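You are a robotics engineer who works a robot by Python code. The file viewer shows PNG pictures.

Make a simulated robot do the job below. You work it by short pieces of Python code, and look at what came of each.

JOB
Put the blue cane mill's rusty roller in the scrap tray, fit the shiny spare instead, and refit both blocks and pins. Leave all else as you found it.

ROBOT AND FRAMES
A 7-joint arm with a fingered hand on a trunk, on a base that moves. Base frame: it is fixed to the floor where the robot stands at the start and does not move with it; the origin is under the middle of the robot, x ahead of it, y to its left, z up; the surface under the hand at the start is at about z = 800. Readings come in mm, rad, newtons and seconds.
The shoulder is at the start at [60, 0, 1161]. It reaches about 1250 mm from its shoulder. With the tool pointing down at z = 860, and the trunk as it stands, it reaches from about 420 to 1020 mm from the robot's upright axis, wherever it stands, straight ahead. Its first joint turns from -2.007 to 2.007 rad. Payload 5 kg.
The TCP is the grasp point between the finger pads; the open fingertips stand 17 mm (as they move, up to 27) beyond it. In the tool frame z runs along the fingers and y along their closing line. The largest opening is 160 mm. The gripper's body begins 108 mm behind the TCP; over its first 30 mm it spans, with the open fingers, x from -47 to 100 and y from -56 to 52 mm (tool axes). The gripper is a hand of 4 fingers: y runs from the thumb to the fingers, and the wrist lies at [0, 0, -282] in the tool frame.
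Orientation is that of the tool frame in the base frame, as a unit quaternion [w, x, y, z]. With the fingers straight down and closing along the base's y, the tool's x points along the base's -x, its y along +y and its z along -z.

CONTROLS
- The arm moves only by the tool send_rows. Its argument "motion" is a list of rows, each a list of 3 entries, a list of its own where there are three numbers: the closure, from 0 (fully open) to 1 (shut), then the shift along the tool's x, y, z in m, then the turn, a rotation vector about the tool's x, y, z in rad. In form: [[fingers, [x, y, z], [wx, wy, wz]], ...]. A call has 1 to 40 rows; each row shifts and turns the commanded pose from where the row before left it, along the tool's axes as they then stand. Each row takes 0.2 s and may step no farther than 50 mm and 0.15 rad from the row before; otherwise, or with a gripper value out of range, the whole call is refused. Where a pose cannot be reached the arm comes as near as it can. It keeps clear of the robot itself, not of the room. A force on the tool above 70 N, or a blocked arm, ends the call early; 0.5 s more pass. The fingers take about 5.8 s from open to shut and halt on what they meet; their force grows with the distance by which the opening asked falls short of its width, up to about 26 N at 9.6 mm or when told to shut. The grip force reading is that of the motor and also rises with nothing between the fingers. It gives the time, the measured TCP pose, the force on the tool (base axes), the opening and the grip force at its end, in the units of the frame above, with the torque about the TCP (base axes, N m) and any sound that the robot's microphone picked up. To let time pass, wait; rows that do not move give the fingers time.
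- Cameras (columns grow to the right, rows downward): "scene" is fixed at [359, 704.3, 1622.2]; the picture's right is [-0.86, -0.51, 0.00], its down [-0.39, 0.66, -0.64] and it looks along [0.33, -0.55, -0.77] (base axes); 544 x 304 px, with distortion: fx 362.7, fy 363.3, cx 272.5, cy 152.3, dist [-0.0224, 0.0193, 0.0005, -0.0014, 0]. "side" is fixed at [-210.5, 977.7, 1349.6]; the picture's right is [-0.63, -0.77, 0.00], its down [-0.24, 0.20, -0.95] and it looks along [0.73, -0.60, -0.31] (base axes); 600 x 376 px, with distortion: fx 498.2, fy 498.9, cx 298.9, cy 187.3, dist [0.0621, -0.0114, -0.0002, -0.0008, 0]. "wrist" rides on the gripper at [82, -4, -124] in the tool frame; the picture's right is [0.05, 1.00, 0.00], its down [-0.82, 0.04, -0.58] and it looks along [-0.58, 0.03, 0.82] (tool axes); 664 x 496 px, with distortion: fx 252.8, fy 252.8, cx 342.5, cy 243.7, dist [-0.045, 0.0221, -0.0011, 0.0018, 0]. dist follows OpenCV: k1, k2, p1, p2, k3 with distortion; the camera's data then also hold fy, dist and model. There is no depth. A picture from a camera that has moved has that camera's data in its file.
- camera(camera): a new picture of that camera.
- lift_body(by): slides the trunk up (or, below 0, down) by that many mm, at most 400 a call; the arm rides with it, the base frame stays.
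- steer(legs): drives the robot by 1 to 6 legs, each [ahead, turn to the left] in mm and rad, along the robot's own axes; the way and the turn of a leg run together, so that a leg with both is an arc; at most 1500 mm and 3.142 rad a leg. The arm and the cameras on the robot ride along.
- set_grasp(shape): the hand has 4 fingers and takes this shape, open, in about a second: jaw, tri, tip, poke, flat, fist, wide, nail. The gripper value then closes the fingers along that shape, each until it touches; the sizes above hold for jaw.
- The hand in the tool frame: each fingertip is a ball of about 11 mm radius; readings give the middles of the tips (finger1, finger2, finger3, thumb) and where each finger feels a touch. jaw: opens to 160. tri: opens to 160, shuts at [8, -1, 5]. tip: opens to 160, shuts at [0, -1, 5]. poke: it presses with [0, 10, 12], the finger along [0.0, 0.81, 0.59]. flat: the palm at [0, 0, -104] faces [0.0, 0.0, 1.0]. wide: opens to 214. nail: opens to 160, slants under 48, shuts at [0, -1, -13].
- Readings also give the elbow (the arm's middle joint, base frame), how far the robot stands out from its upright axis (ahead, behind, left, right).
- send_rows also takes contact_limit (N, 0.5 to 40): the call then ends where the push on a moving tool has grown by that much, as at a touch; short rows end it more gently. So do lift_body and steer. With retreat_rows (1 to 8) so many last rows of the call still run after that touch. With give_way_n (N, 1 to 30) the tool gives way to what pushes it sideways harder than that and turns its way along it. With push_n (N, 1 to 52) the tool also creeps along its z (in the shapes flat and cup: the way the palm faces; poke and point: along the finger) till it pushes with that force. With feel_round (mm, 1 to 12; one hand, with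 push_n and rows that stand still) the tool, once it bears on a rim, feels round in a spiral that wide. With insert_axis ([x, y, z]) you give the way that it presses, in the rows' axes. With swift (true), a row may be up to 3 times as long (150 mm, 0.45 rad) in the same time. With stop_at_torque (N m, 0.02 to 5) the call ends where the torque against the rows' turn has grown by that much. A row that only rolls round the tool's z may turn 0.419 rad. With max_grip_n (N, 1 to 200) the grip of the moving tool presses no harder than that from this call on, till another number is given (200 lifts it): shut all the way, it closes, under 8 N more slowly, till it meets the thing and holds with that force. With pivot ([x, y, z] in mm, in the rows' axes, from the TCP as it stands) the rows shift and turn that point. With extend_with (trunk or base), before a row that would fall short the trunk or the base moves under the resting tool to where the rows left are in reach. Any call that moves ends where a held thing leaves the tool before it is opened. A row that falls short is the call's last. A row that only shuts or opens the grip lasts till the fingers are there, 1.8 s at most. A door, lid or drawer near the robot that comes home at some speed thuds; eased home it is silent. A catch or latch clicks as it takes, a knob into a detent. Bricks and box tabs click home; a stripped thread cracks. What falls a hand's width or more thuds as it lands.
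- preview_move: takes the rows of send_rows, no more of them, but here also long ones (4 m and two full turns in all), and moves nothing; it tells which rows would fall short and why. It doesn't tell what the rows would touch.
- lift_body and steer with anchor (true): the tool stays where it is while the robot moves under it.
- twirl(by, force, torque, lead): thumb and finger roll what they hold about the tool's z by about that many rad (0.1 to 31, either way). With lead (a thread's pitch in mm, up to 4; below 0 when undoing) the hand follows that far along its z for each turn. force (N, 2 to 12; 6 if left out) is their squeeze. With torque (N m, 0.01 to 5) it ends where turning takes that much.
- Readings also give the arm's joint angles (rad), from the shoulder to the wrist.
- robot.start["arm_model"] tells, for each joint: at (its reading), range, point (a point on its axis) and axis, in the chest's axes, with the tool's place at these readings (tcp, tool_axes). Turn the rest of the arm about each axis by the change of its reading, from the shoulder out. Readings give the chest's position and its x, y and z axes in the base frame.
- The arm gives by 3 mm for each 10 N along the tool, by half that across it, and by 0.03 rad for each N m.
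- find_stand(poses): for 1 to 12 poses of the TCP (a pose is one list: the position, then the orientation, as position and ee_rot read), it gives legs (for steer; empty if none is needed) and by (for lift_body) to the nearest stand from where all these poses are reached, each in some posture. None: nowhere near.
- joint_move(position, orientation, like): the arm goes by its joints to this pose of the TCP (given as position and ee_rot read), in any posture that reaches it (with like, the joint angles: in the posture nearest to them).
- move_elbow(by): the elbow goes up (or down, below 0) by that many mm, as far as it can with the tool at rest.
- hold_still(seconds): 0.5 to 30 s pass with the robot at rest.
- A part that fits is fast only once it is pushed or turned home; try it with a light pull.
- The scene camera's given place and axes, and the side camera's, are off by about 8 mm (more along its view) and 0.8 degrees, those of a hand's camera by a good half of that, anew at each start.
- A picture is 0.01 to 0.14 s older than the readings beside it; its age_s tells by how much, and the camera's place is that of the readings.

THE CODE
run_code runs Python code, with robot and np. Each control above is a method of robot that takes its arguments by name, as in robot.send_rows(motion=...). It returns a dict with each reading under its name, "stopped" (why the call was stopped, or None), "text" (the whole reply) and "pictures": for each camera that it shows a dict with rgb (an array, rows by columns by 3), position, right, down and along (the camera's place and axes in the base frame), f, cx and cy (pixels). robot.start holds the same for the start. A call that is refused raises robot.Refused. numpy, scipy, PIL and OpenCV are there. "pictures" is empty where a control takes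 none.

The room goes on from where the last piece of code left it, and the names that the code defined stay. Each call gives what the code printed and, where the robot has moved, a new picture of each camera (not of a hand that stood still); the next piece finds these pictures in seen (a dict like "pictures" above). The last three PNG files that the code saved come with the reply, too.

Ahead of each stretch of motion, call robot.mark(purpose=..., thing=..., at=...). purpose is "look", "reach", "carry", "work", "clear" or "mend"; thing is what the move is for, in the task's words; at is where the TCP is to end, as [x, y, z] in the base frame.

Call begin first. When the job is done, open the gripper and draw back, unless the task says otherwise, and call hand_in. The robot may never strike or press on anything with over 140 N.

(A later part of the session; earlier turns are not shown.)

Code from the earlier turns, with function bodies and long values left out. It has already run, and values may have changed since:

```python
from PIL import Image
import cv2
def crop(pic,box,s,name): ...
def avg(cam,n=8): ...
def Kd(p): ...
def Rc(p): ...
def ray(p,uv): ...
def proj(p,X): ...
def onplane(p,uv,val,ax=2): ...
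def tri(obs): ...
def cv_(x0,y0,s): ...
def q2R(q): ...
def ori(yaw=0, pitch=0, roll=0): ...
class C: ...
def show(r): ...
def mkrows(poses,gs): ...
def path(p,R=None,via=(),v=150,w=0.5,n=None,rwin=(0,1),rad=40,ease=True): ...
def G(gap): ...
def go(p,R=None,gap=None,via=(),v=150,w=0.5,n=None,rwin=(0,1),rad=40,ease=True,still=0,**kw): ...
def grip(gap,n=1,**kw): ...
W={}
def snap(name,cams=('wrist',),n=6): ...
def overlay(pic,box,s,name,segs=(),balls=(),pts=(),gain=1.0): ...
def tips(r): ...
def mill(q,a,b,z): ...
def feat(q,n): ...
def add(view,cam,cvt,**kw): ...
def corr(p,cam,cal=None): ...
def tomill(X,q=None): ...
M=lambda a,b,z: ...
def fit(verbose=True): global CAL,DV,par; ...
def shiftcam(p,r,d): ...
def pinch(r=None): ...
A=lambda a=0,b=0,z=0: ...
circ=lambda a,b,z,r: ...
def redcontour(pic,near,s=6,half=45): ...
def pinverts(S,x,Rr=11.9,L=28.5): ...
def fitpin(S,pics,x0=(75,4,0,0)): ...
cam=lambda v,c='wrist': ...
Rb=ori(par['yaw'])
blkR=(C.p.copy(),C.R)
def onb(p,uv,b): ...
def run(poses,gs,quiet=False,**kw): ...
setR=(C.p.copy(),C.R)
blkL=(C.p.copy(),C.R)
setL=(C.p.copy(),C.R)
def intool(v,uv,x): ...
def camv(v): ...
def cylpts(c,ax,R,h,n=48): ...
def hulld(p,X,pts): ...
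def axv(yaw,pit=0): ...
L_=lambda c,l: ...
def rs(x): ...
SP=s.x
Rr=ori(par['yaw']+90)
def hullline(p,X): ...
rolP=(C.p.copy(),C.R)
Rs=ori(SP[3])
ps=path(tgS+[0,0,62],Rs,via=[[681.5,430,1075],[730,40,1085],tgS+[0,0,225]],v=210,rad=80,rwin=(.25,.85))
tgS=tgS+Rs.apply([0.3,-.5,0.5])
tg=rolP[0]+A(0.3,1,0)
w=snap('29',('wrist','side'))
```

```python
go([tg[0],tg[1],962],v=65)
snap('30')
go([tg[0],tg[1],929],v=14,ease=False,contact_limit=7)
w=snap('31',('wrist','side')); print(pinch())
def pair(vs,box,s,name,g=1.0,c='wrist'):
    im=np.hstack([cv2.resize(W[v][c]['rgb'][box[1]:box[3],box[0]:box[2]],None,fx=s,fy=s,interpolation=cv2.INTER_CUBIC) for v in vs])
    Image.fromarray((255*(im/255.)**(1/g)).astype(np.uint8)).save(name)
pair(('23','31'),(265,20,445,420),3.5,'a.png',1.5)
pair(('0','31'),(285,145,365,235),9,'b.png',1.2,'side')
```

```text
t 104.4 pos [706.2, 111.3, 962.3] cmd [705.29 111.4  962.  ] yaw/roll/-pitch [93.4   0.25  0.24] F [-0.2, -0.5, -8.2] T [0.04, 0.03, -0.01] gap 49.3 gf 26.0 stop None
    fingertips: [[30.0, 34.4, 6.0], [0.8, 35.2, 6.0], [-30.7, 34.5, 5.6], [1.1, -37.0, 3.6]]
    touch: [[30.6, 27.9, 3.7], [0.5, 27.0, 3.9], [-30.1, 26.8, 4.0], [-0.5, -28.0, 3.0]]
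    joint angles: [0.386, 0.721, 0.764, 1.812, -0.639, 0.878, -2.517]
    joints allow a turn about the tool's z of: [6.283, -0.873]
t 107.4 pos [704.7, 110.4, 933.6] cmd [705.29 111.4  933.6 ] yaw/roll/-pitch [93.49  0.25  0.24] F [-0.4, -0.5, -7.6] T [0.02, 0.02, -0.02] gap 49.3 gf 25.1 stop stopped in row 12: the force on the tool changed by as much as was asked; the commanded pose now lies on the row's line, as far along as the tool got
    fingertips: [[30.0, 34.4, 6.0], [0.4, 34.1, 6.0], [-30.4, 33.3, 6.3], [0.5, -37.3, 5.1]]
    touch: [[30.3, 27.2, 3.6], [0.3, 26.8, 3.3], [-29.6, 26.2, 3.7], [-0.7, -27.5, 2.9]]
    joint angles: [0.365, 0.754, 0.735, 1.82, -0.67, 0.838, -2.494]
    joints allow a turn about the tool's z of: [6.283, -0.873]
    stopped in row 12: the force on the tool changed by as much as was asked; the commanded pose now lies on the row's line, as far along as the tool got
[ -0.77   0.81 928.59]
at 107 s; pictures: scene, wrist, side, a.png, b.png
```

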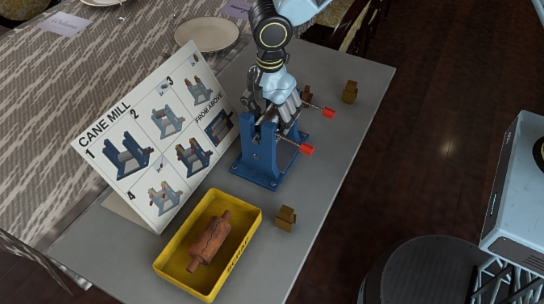

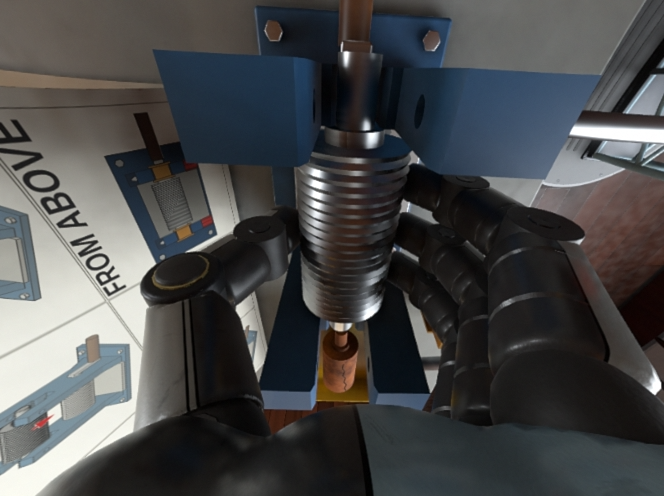

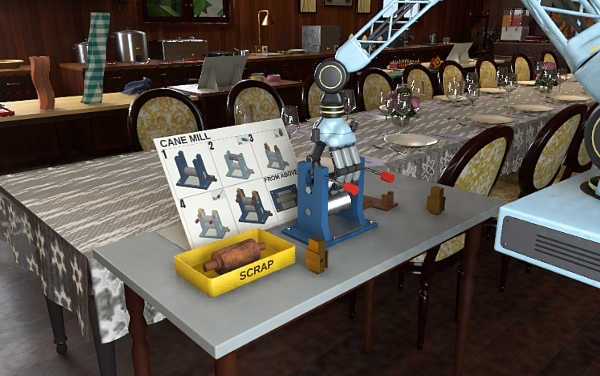

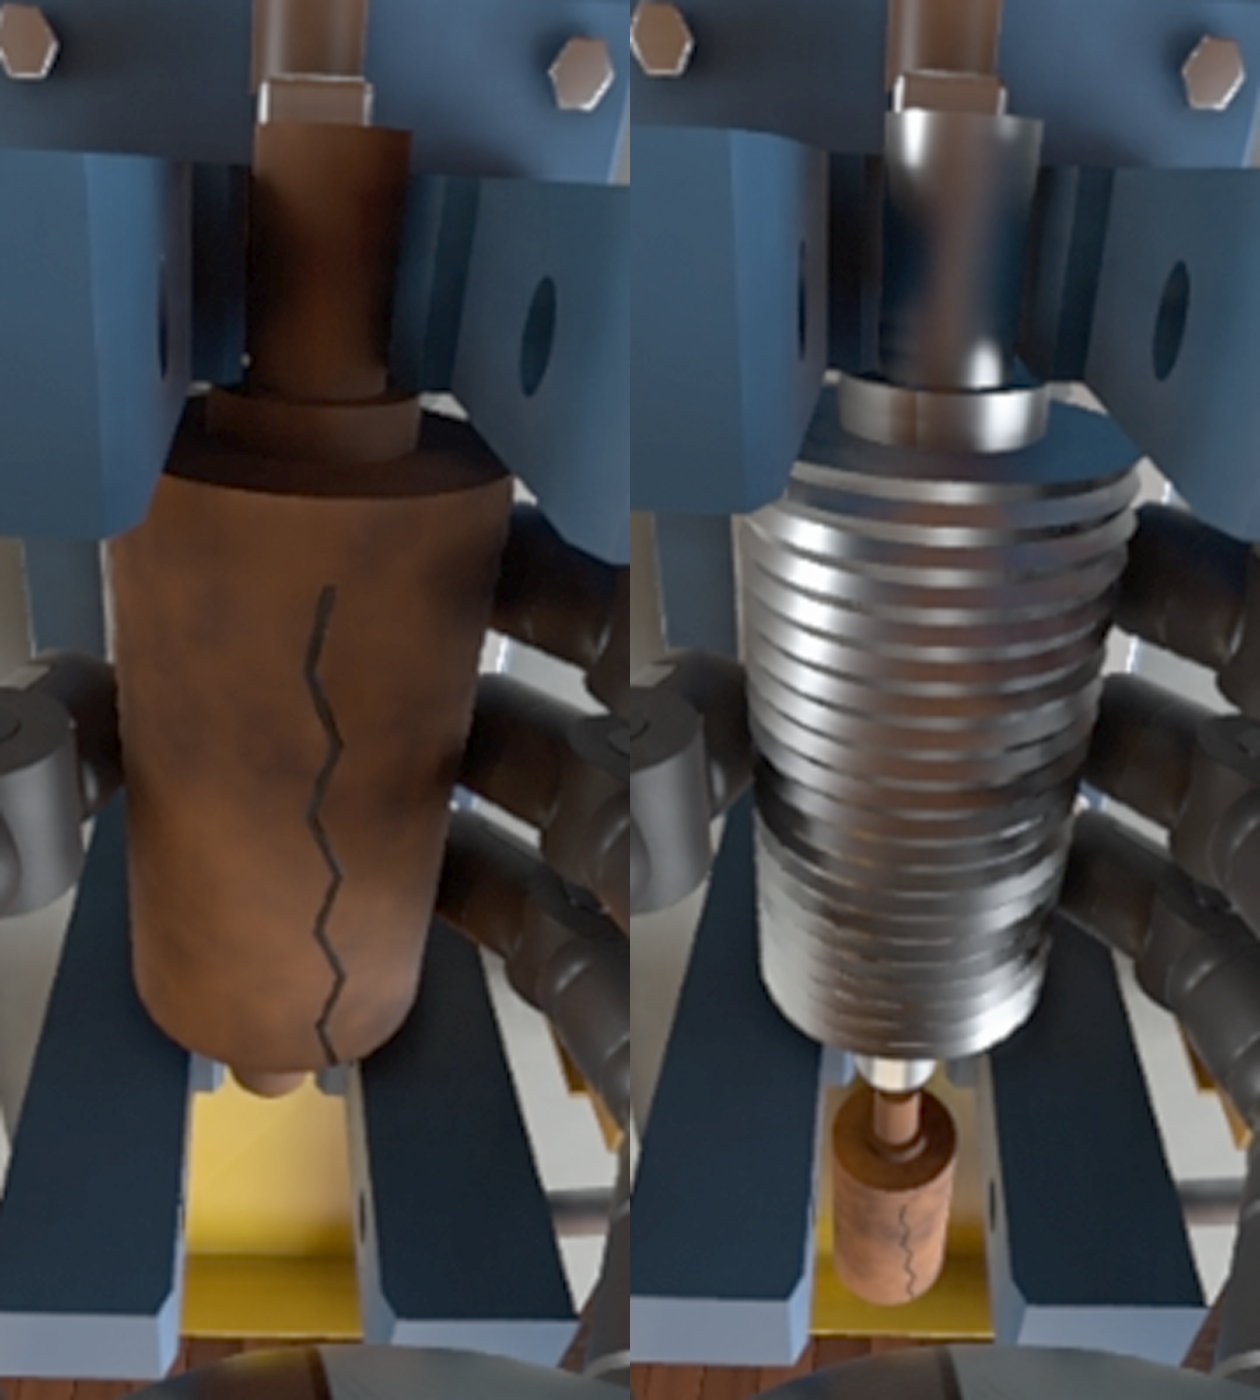

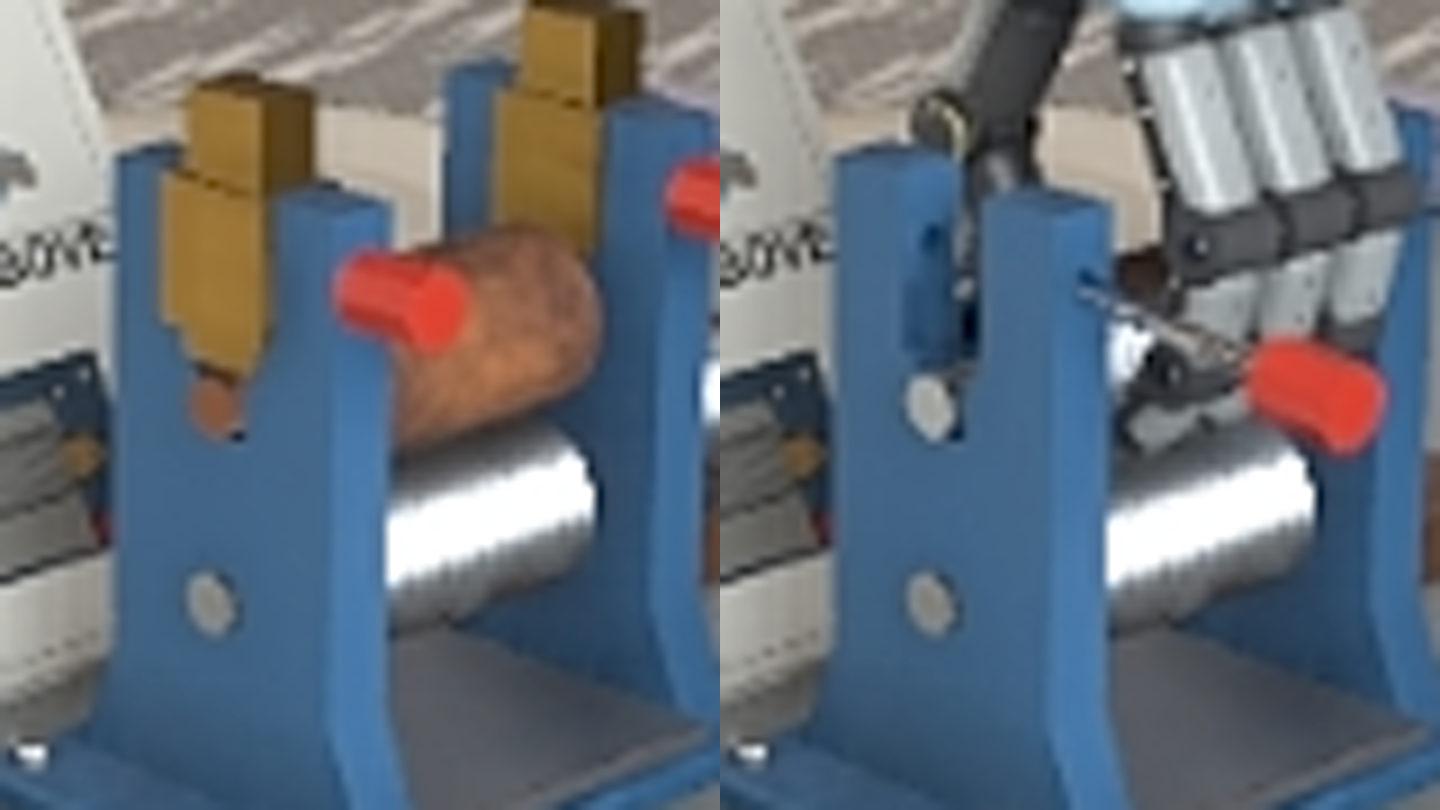

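```python
robot.mark(purpose="clear",thing="shiny spare roller",at=[700,118,1065])
go(C.p+[0,0,-1],gap=72,n=1,still=4)
snap('32',('wrist','side'))
go([700,118,1065],via=[[C.p[0],C.p[1],1035]],gap=100,v=130,rad=15,quiet=True)
snap('33',('wrist','side','scene'))
robot.mark(purpose="reach",thing="left block",at=setL[0].tolist())
robot.set_grasp(shape='tip'); C.g=0.
go(setL[0],Rb,gap=44,via=[[553,295,1075]],n=26,rad=70,rwin=(0,.55))
w=snap('34')
pair(('19','34'),(280,130,420,290),5,'a.png',1.3)
pair(('22','32'),(265,20,445,420),3,'b.png',1.5)
```

```text
t 109.6 pos [704.8, 110.6, 933.1] cmd [705.29 111.4  932.6 ] yaw/roll/-pitch [93.49  0.09  0.24] F [0.5, 0.6, 0.2] T [-0.01, -0.01, -0.01] gap 71.5 gf 0.0 stop None
    mean force: [0.06, 0.3, -0.2]
    fingertips: [[30.1, 45.5, 6.7], [1.3, 46.1, 7.0], [-30.1, 45.7, 5.6], [0.0, -49.9, 4.3]]
    joint angles: [0.363, 0.756, 0.733, 1.82, -0.672, 0.836, -2.492]
    joints allow a turn about the tool's z of: [6.283, -0.873]
t 118.4 pos [552.9, 294.6, 873.9] cmd [553.  295.  873.2] yaw/roll/-pitch [ 3.32 -0.11  0.12] F [-0.3, 0.6, 0.7] T [0.04, 0.0, 0.02] gap 43.7 gf 0.0 stop None
    fingertips: [[30.0, 124.9, -13.8], [-0.3, 32.0, 6.0], [-30.1, 124.8, -15.2], [-0.4, -35.6, 4.0]]
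    joint angles: [-0.222, 0.649, 0.391, 2.047, -0.473, 0.534, -0.675]
    joints allow a turn about the tool's z of: [5.061, -2.967]
at 118 s; pictures: scene, wrist, side, a.png, b.png
```

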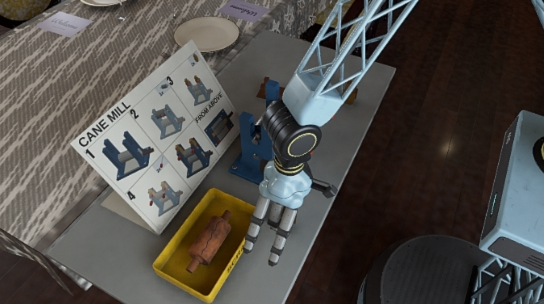

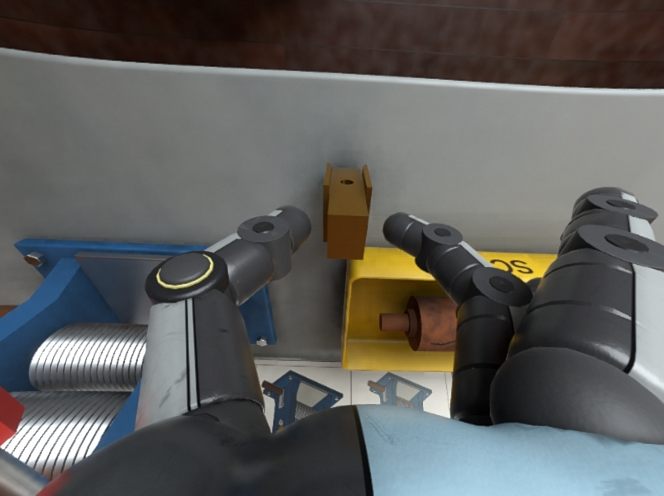

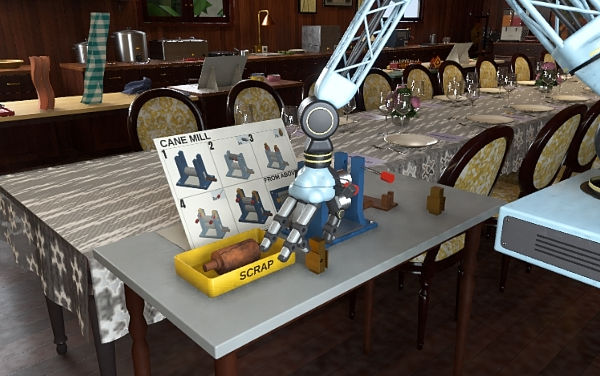

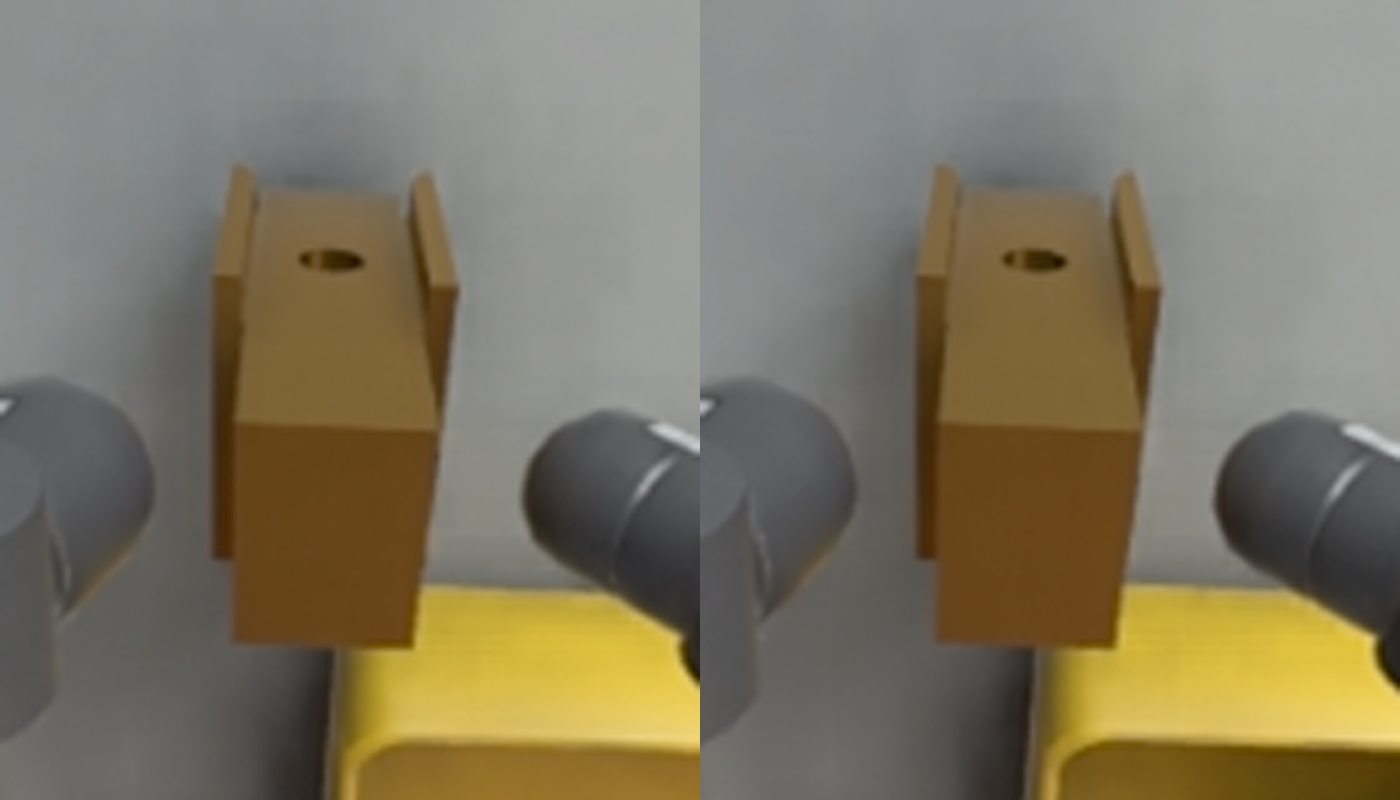

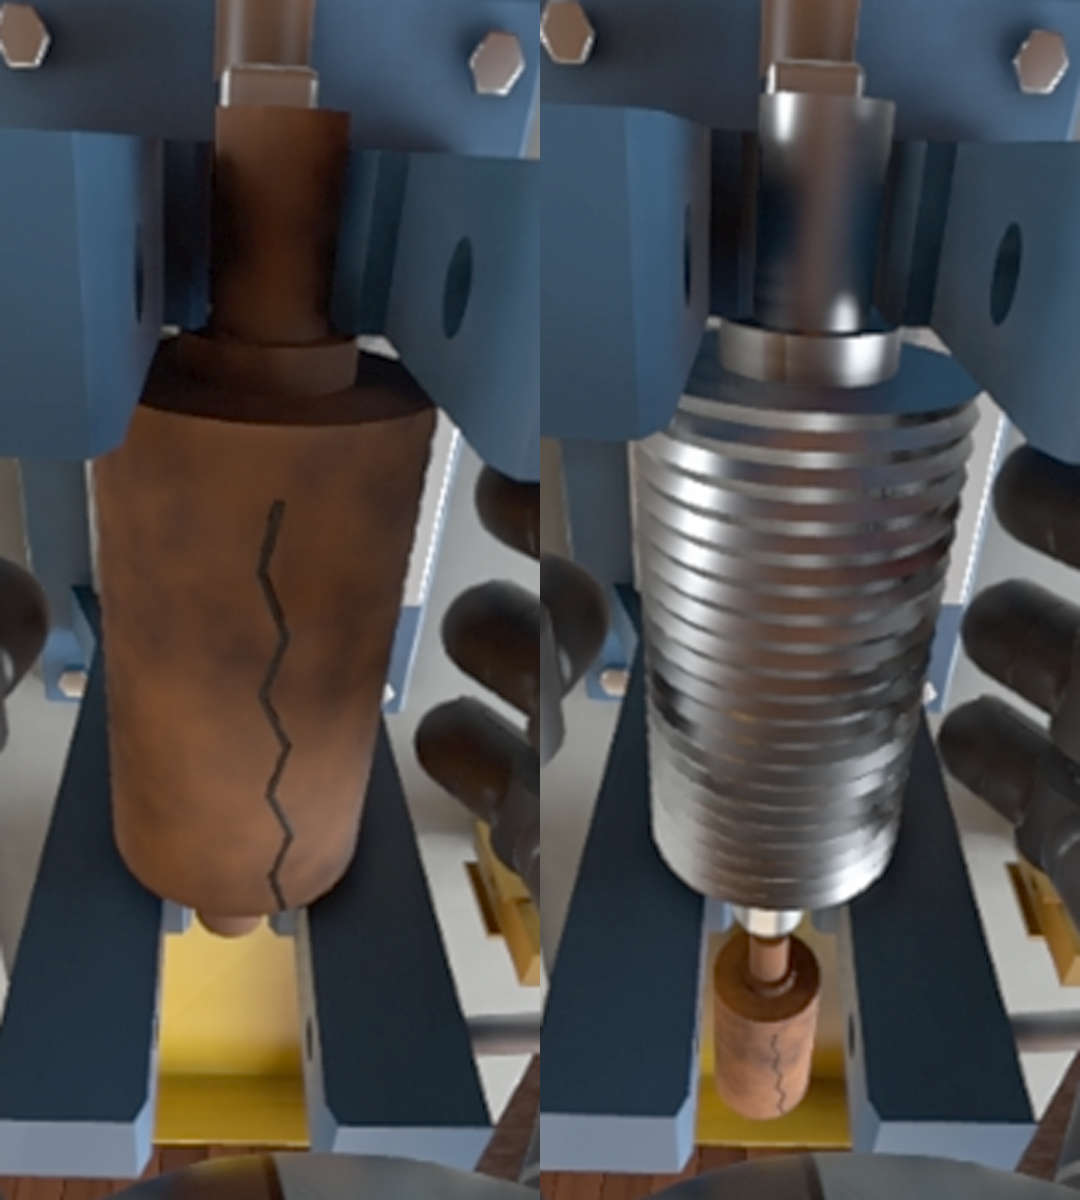

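```python
go(C.p+A(0,-.7,0),gap=0,n=1,still=5,max_grip_n=20,quiet=True)
print(C.last['finger_gap'],C.last['grip_force'])
robot.mark(purpose="carry",thing="left block",at=blkL[0].tolist())
go(blkL[0]+[0,0,72],via=[[553,295,1100]],v=150,rad=70)
w=snap('35',('wrist','side')); print(pinch())
pair(('17','35'),(305,105,395,270),8,'a.png',1.4)
```

```text
18.6 19.7
t 125.1 pos [701.5, 177.6, 1094.7] cmd [ 701.97  177.74 1092.5 ] yaw/roll/-pitch [ 3.32 -0.11  0.12] F [-0.4, -0.3, -4.3] T [0.0, -0.02, -0.02] gap 18.6 gf 20.5 stop None
    fingertips: [[30.3, 95.4, 3.7], [-0.4, 16.8, 5.7], [-29.8, 96.3, 4.2], [0.0, -21.9, 3.6]]
    touch: [-, [0.1, 10.3, 4.7], -, [-0.1, -11.7, 3.3]]
    joint angles: [0.101, 0.496, 0.501, 1.695, -0.272, 1.023, -1.136]
    joints allow a turn about the tool's z of: [5.236, -2.443]
[  -1.15   66.9  1089.7 ]
at 125 s; pictures: scene, wrist, side, a.png
```

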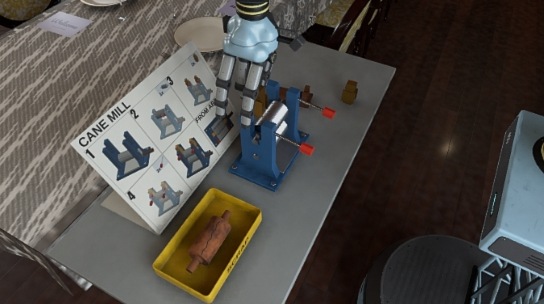

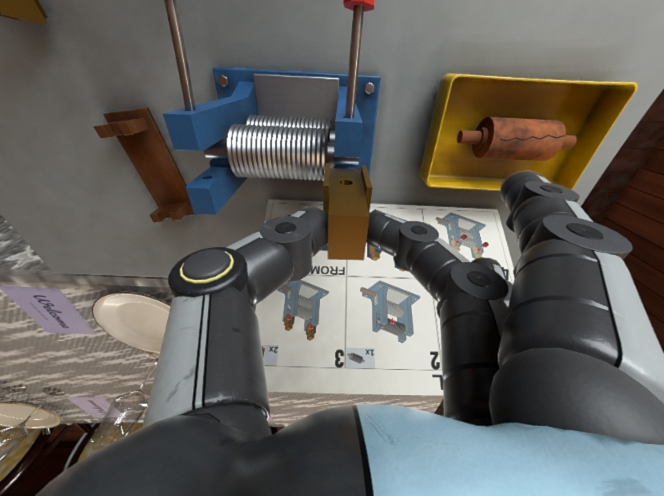

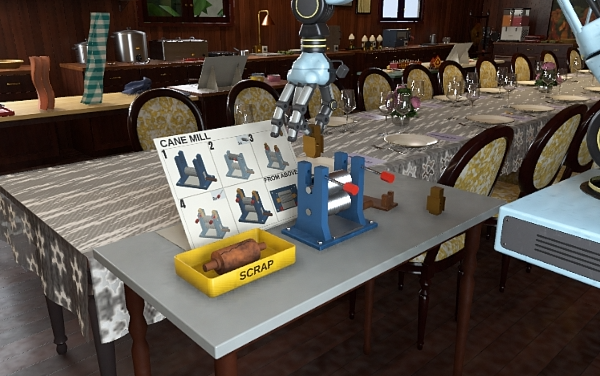

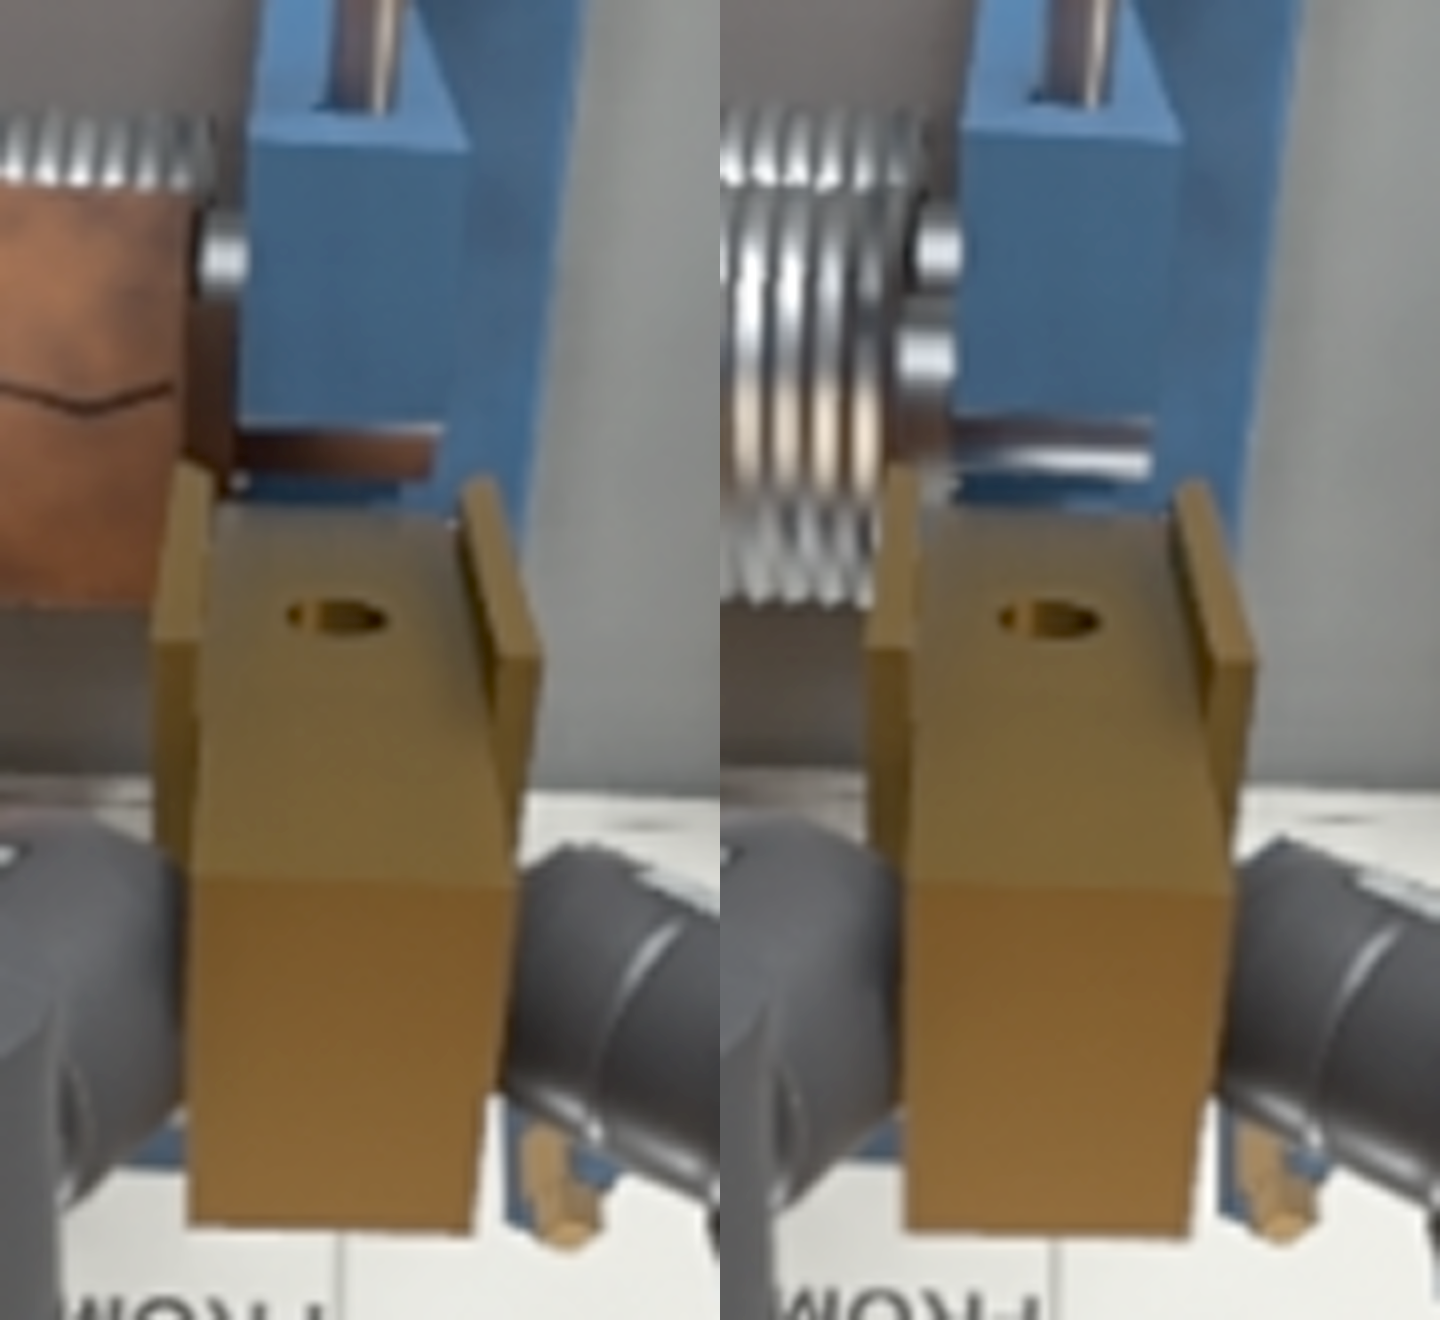

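```python
c_=cv_(305,105,8);p=cam('35')
fl=[tomill(onplane(p,c_(*u),1031)) for u in[(186,463),(470,482)]];ch=[tomill(onplane(p,c_(*u),999)) for u in[(236,417),(433,422)]]
print(fl,ch,np.mean(fl,0),np.mean(ch,0))
db=float(np.clip(np.mean(ch,0)[1]-np.mean(fl,0)[1],-1,1));print(db)
tg=blkL[0]+A(-.3,db,0)
go(tg+[0,0,-4],via=[tg+[0,0,60]],rad=4,v=20,ease=False,contact_limit=6)
w=snap('36',('wrist','side')); print(pinch())
pair(('16','36'),(305,115,395,280),8,'a.png',1.4)
```

```text
[array([ -21.02,   54.3 , 1031.  ]), array([ -20.48,   81.06, 1031.  ])] [array([-16.28,  58.24, 999.  ]), array([-16.75,  79.57, 999.  ])] [ -20.75   67.68 1031.  ] [-16.52  68.91 999.  ]
1.0
t 129.9 pos [701.9, 179.0, 1018.6] cmd [ 701.61  178.72 1018.6 ] yaw/roll/-pitch [ 3.32 -0.11  0.12] F [-0.6, -1.0, -3.5] T [0.02, 0.02, 0.01] gap 18.6 gf 19.7 stop stopped in row 20: the force on the tool changed by as much as was asked; the commanded pose now lies on the row's line, as far along as the tool got
    fingertips: [[30.3, 95.4, 3.7], [-0.4, 16.8, 5.7], [-29.8, 96.3, 4.2], [0.0, -21.9, 3.6]]
    touch: [-, [-0.1, 10.0, 6.8], -, [-0.2, -12.6, 3.9]]
    joint angles: [0.093, 0.578, 0.49, 1.754, -0.337, 0.897, -1.084]
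    joints allow a turn about the tool's z of: [5.236, -2.443]
    stopped in row 20: the force on the tool changed by as much as was asked; the commanded pose now lies on the row's line, as far along as the tool got
[  -0.66   68.27 1013.6 ]
at 130 s; pictures: scene, wrist, side, a.png
```

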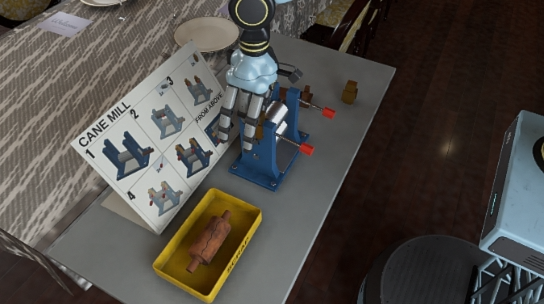

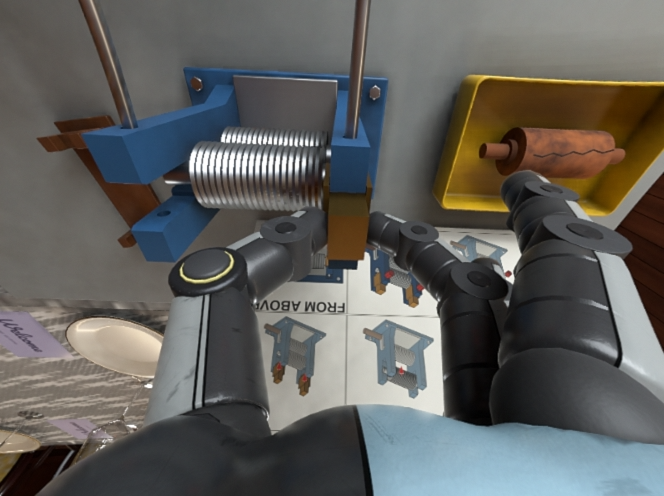

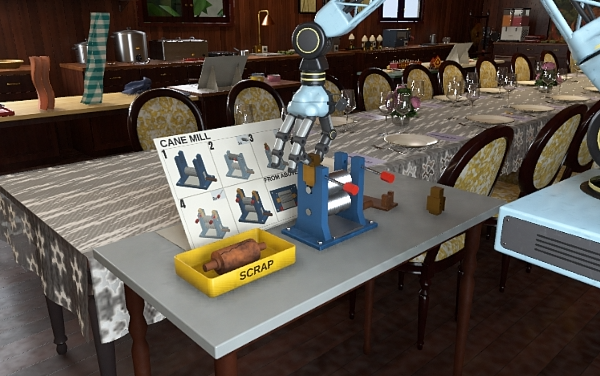

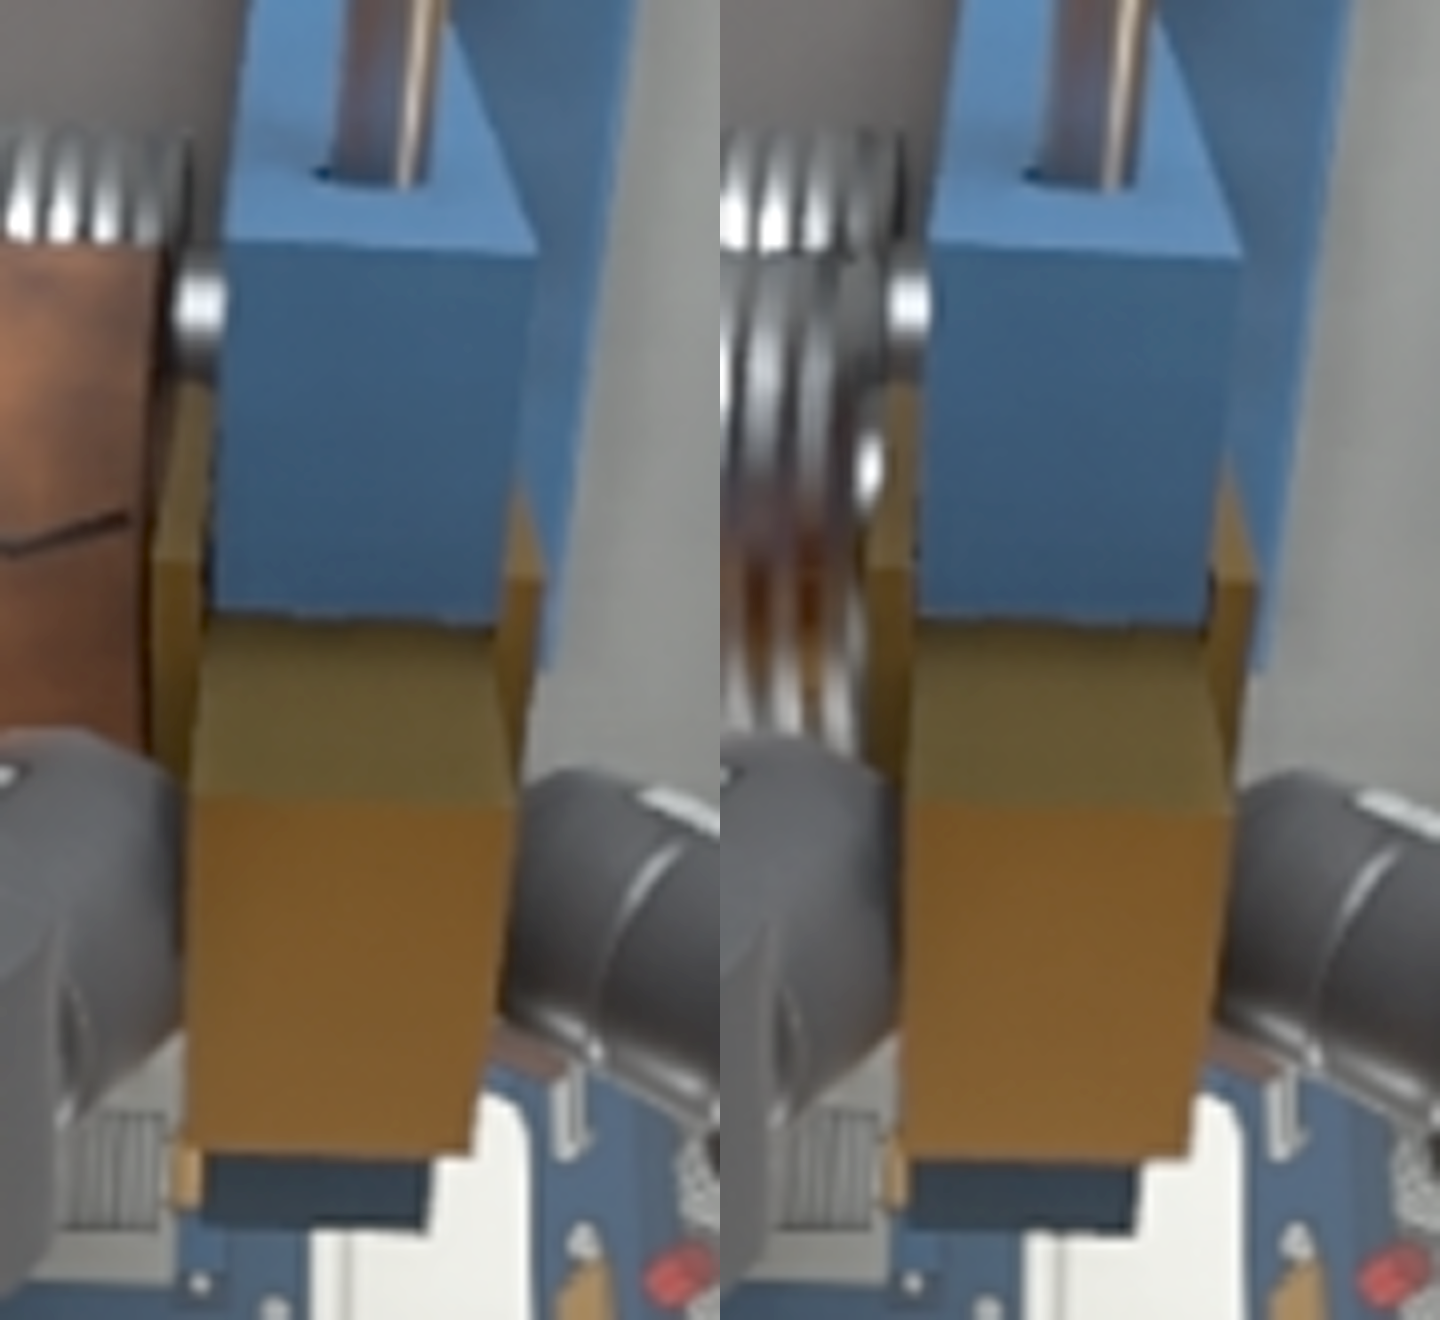

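```python
robot.mark(purpose="clear",thing="left block",at=(C.p+[0,0,55]).tolist())
go(C.p+[0,0,-.4],gap=44,n=1,still=4,quiet=True)
snap('37')
tg=setR[0]+A(0,-.8,0)
robot.mark(purpose="reach",thing="right block",at=tg.tolist())
go(tg,Rb,via=[C.p+[0,0,60],[600,-215,1070]],v=190,rad=60)
w=snap('38',('wrist','side','scene'))
pair(('14','38'),(280,130,420,290),5,'a.png',1.3)
pair(('0','38'),(285,140,400,235),6,'b.png',1.2,'side')
```

```text
t 137.0 pos [601.5, -213.7, 874.9] cmd [ 600.05 -215.8   874.2 ] yaw/roll/-pitch [ 3.32 -0.11  0.12] F [0.5, -0.2, 0.3] T [-0.01, -0.03, -0.01] gap 44.3 gf 0.1 stop None
    fingertips: [[30.3, 124.0, -14.9], [0.2, 32.3, 5.7], [-30.0, 123.9, -14.9], [0.1, -34.9, 4.2]]
    joint angles: [0.618, 0.639, 0.295, 2.028, -0.36, 0.524, -1.691]
    joints allow a turn about the tool's z of: [5.934, -1.92]
at 137 s; pictures: scene, wrist, side, a.png, b.png
```

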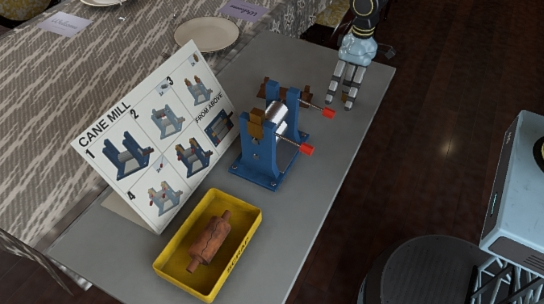

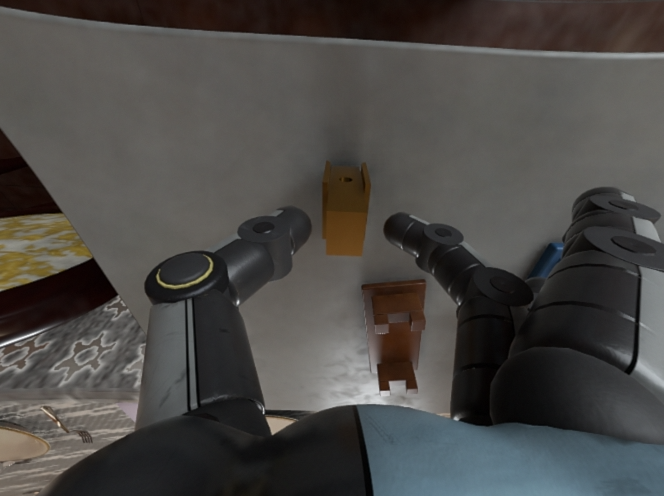

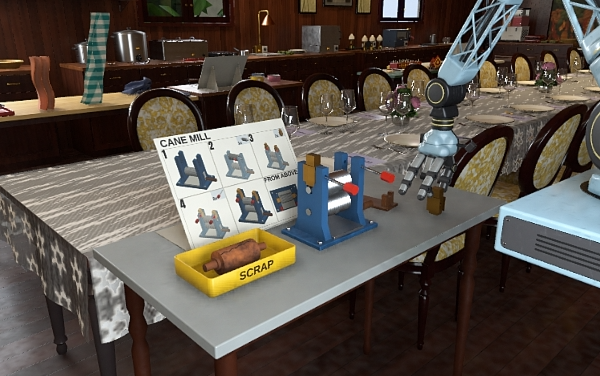

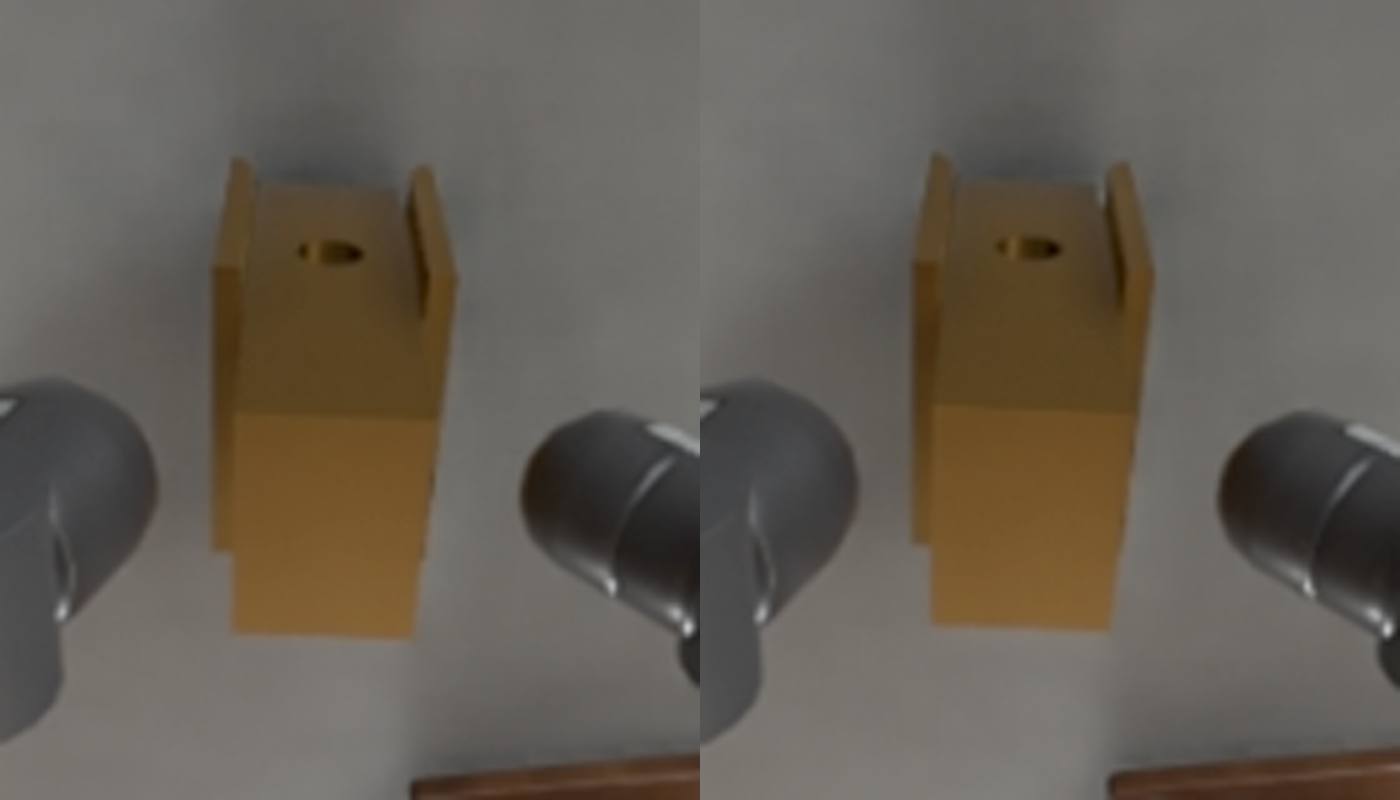

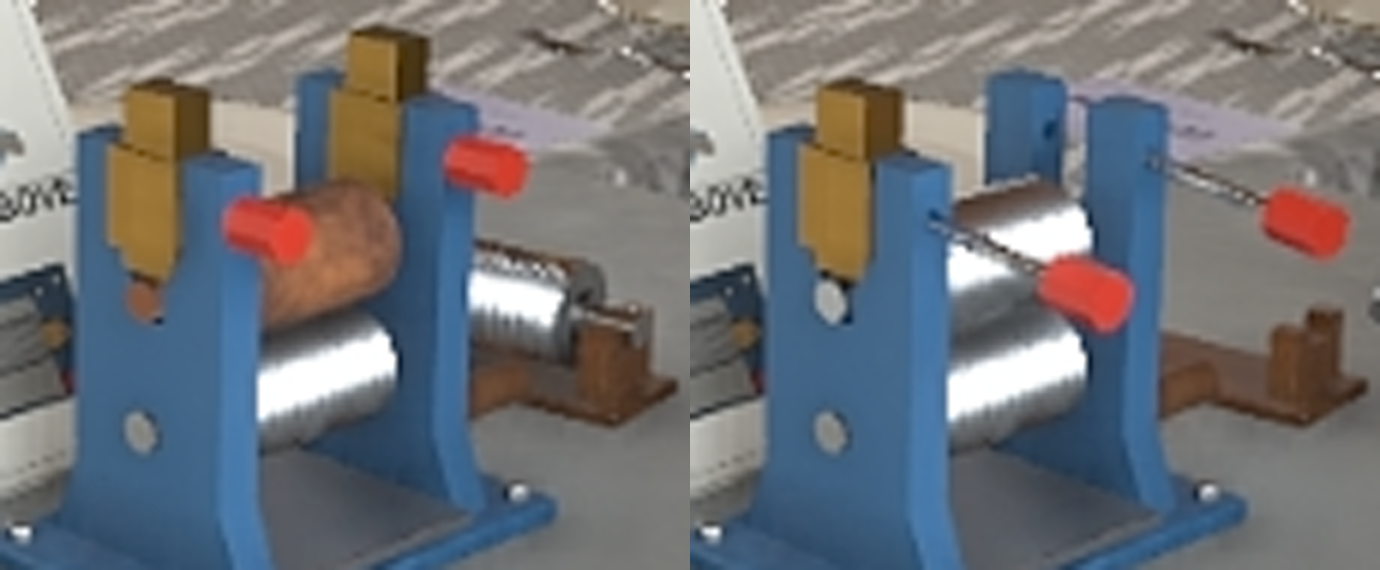

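```python
go(C.p+A(-1,-1.1,0),gap=0,n=1,still=5,max_grip_n=20,quiet=True)
print(C.last['finger_gap'],C.last['grip_force'])
robot.mark(purpose="carry",thing="right block",at=blkR[0].tolist())
go(blkR[0]+[0,0,72],via=[[C.p[0],C.p[1],1100]],v=160,rad=70)
w=snap('39',('wrist','side')); print(pinch())
pair(('12','39'),(305,105,395,270),8,'a.png',1.4)
```

```text
19.2 19.8
t 143.2 pos [711.5, 41.6, 1094.4] cmd [ 709.81   42.19 1091.5 ] yaw/roll/-pitch [ 3.32 -0.11  0.12] F [-0.6, 0.2, -5.2] T [0.01, -0.02, 0.01] gap 18.8 gf 19.9 stop None
    fingertips: [[30.0, 95.1, 4.9], [0.5, 17.3, 6.0], [-30.2, 97.5, 4.1], [0.8, -21.9, 2.6]]
    touch: [-, [0.5, 10.1, 6.1], -, [0.1, -12.2, 3.2]]
    joint angles: [0.321, 0.471, 0.511, 1.735, -0.269, 1.007, -1.339]
    joints allow a turn about the tool's z of: [5.411, -2.269]
[   0.72  -69.46 1089.4 ]
at 143 s; pictures: scene, wrist, side, a.png
```

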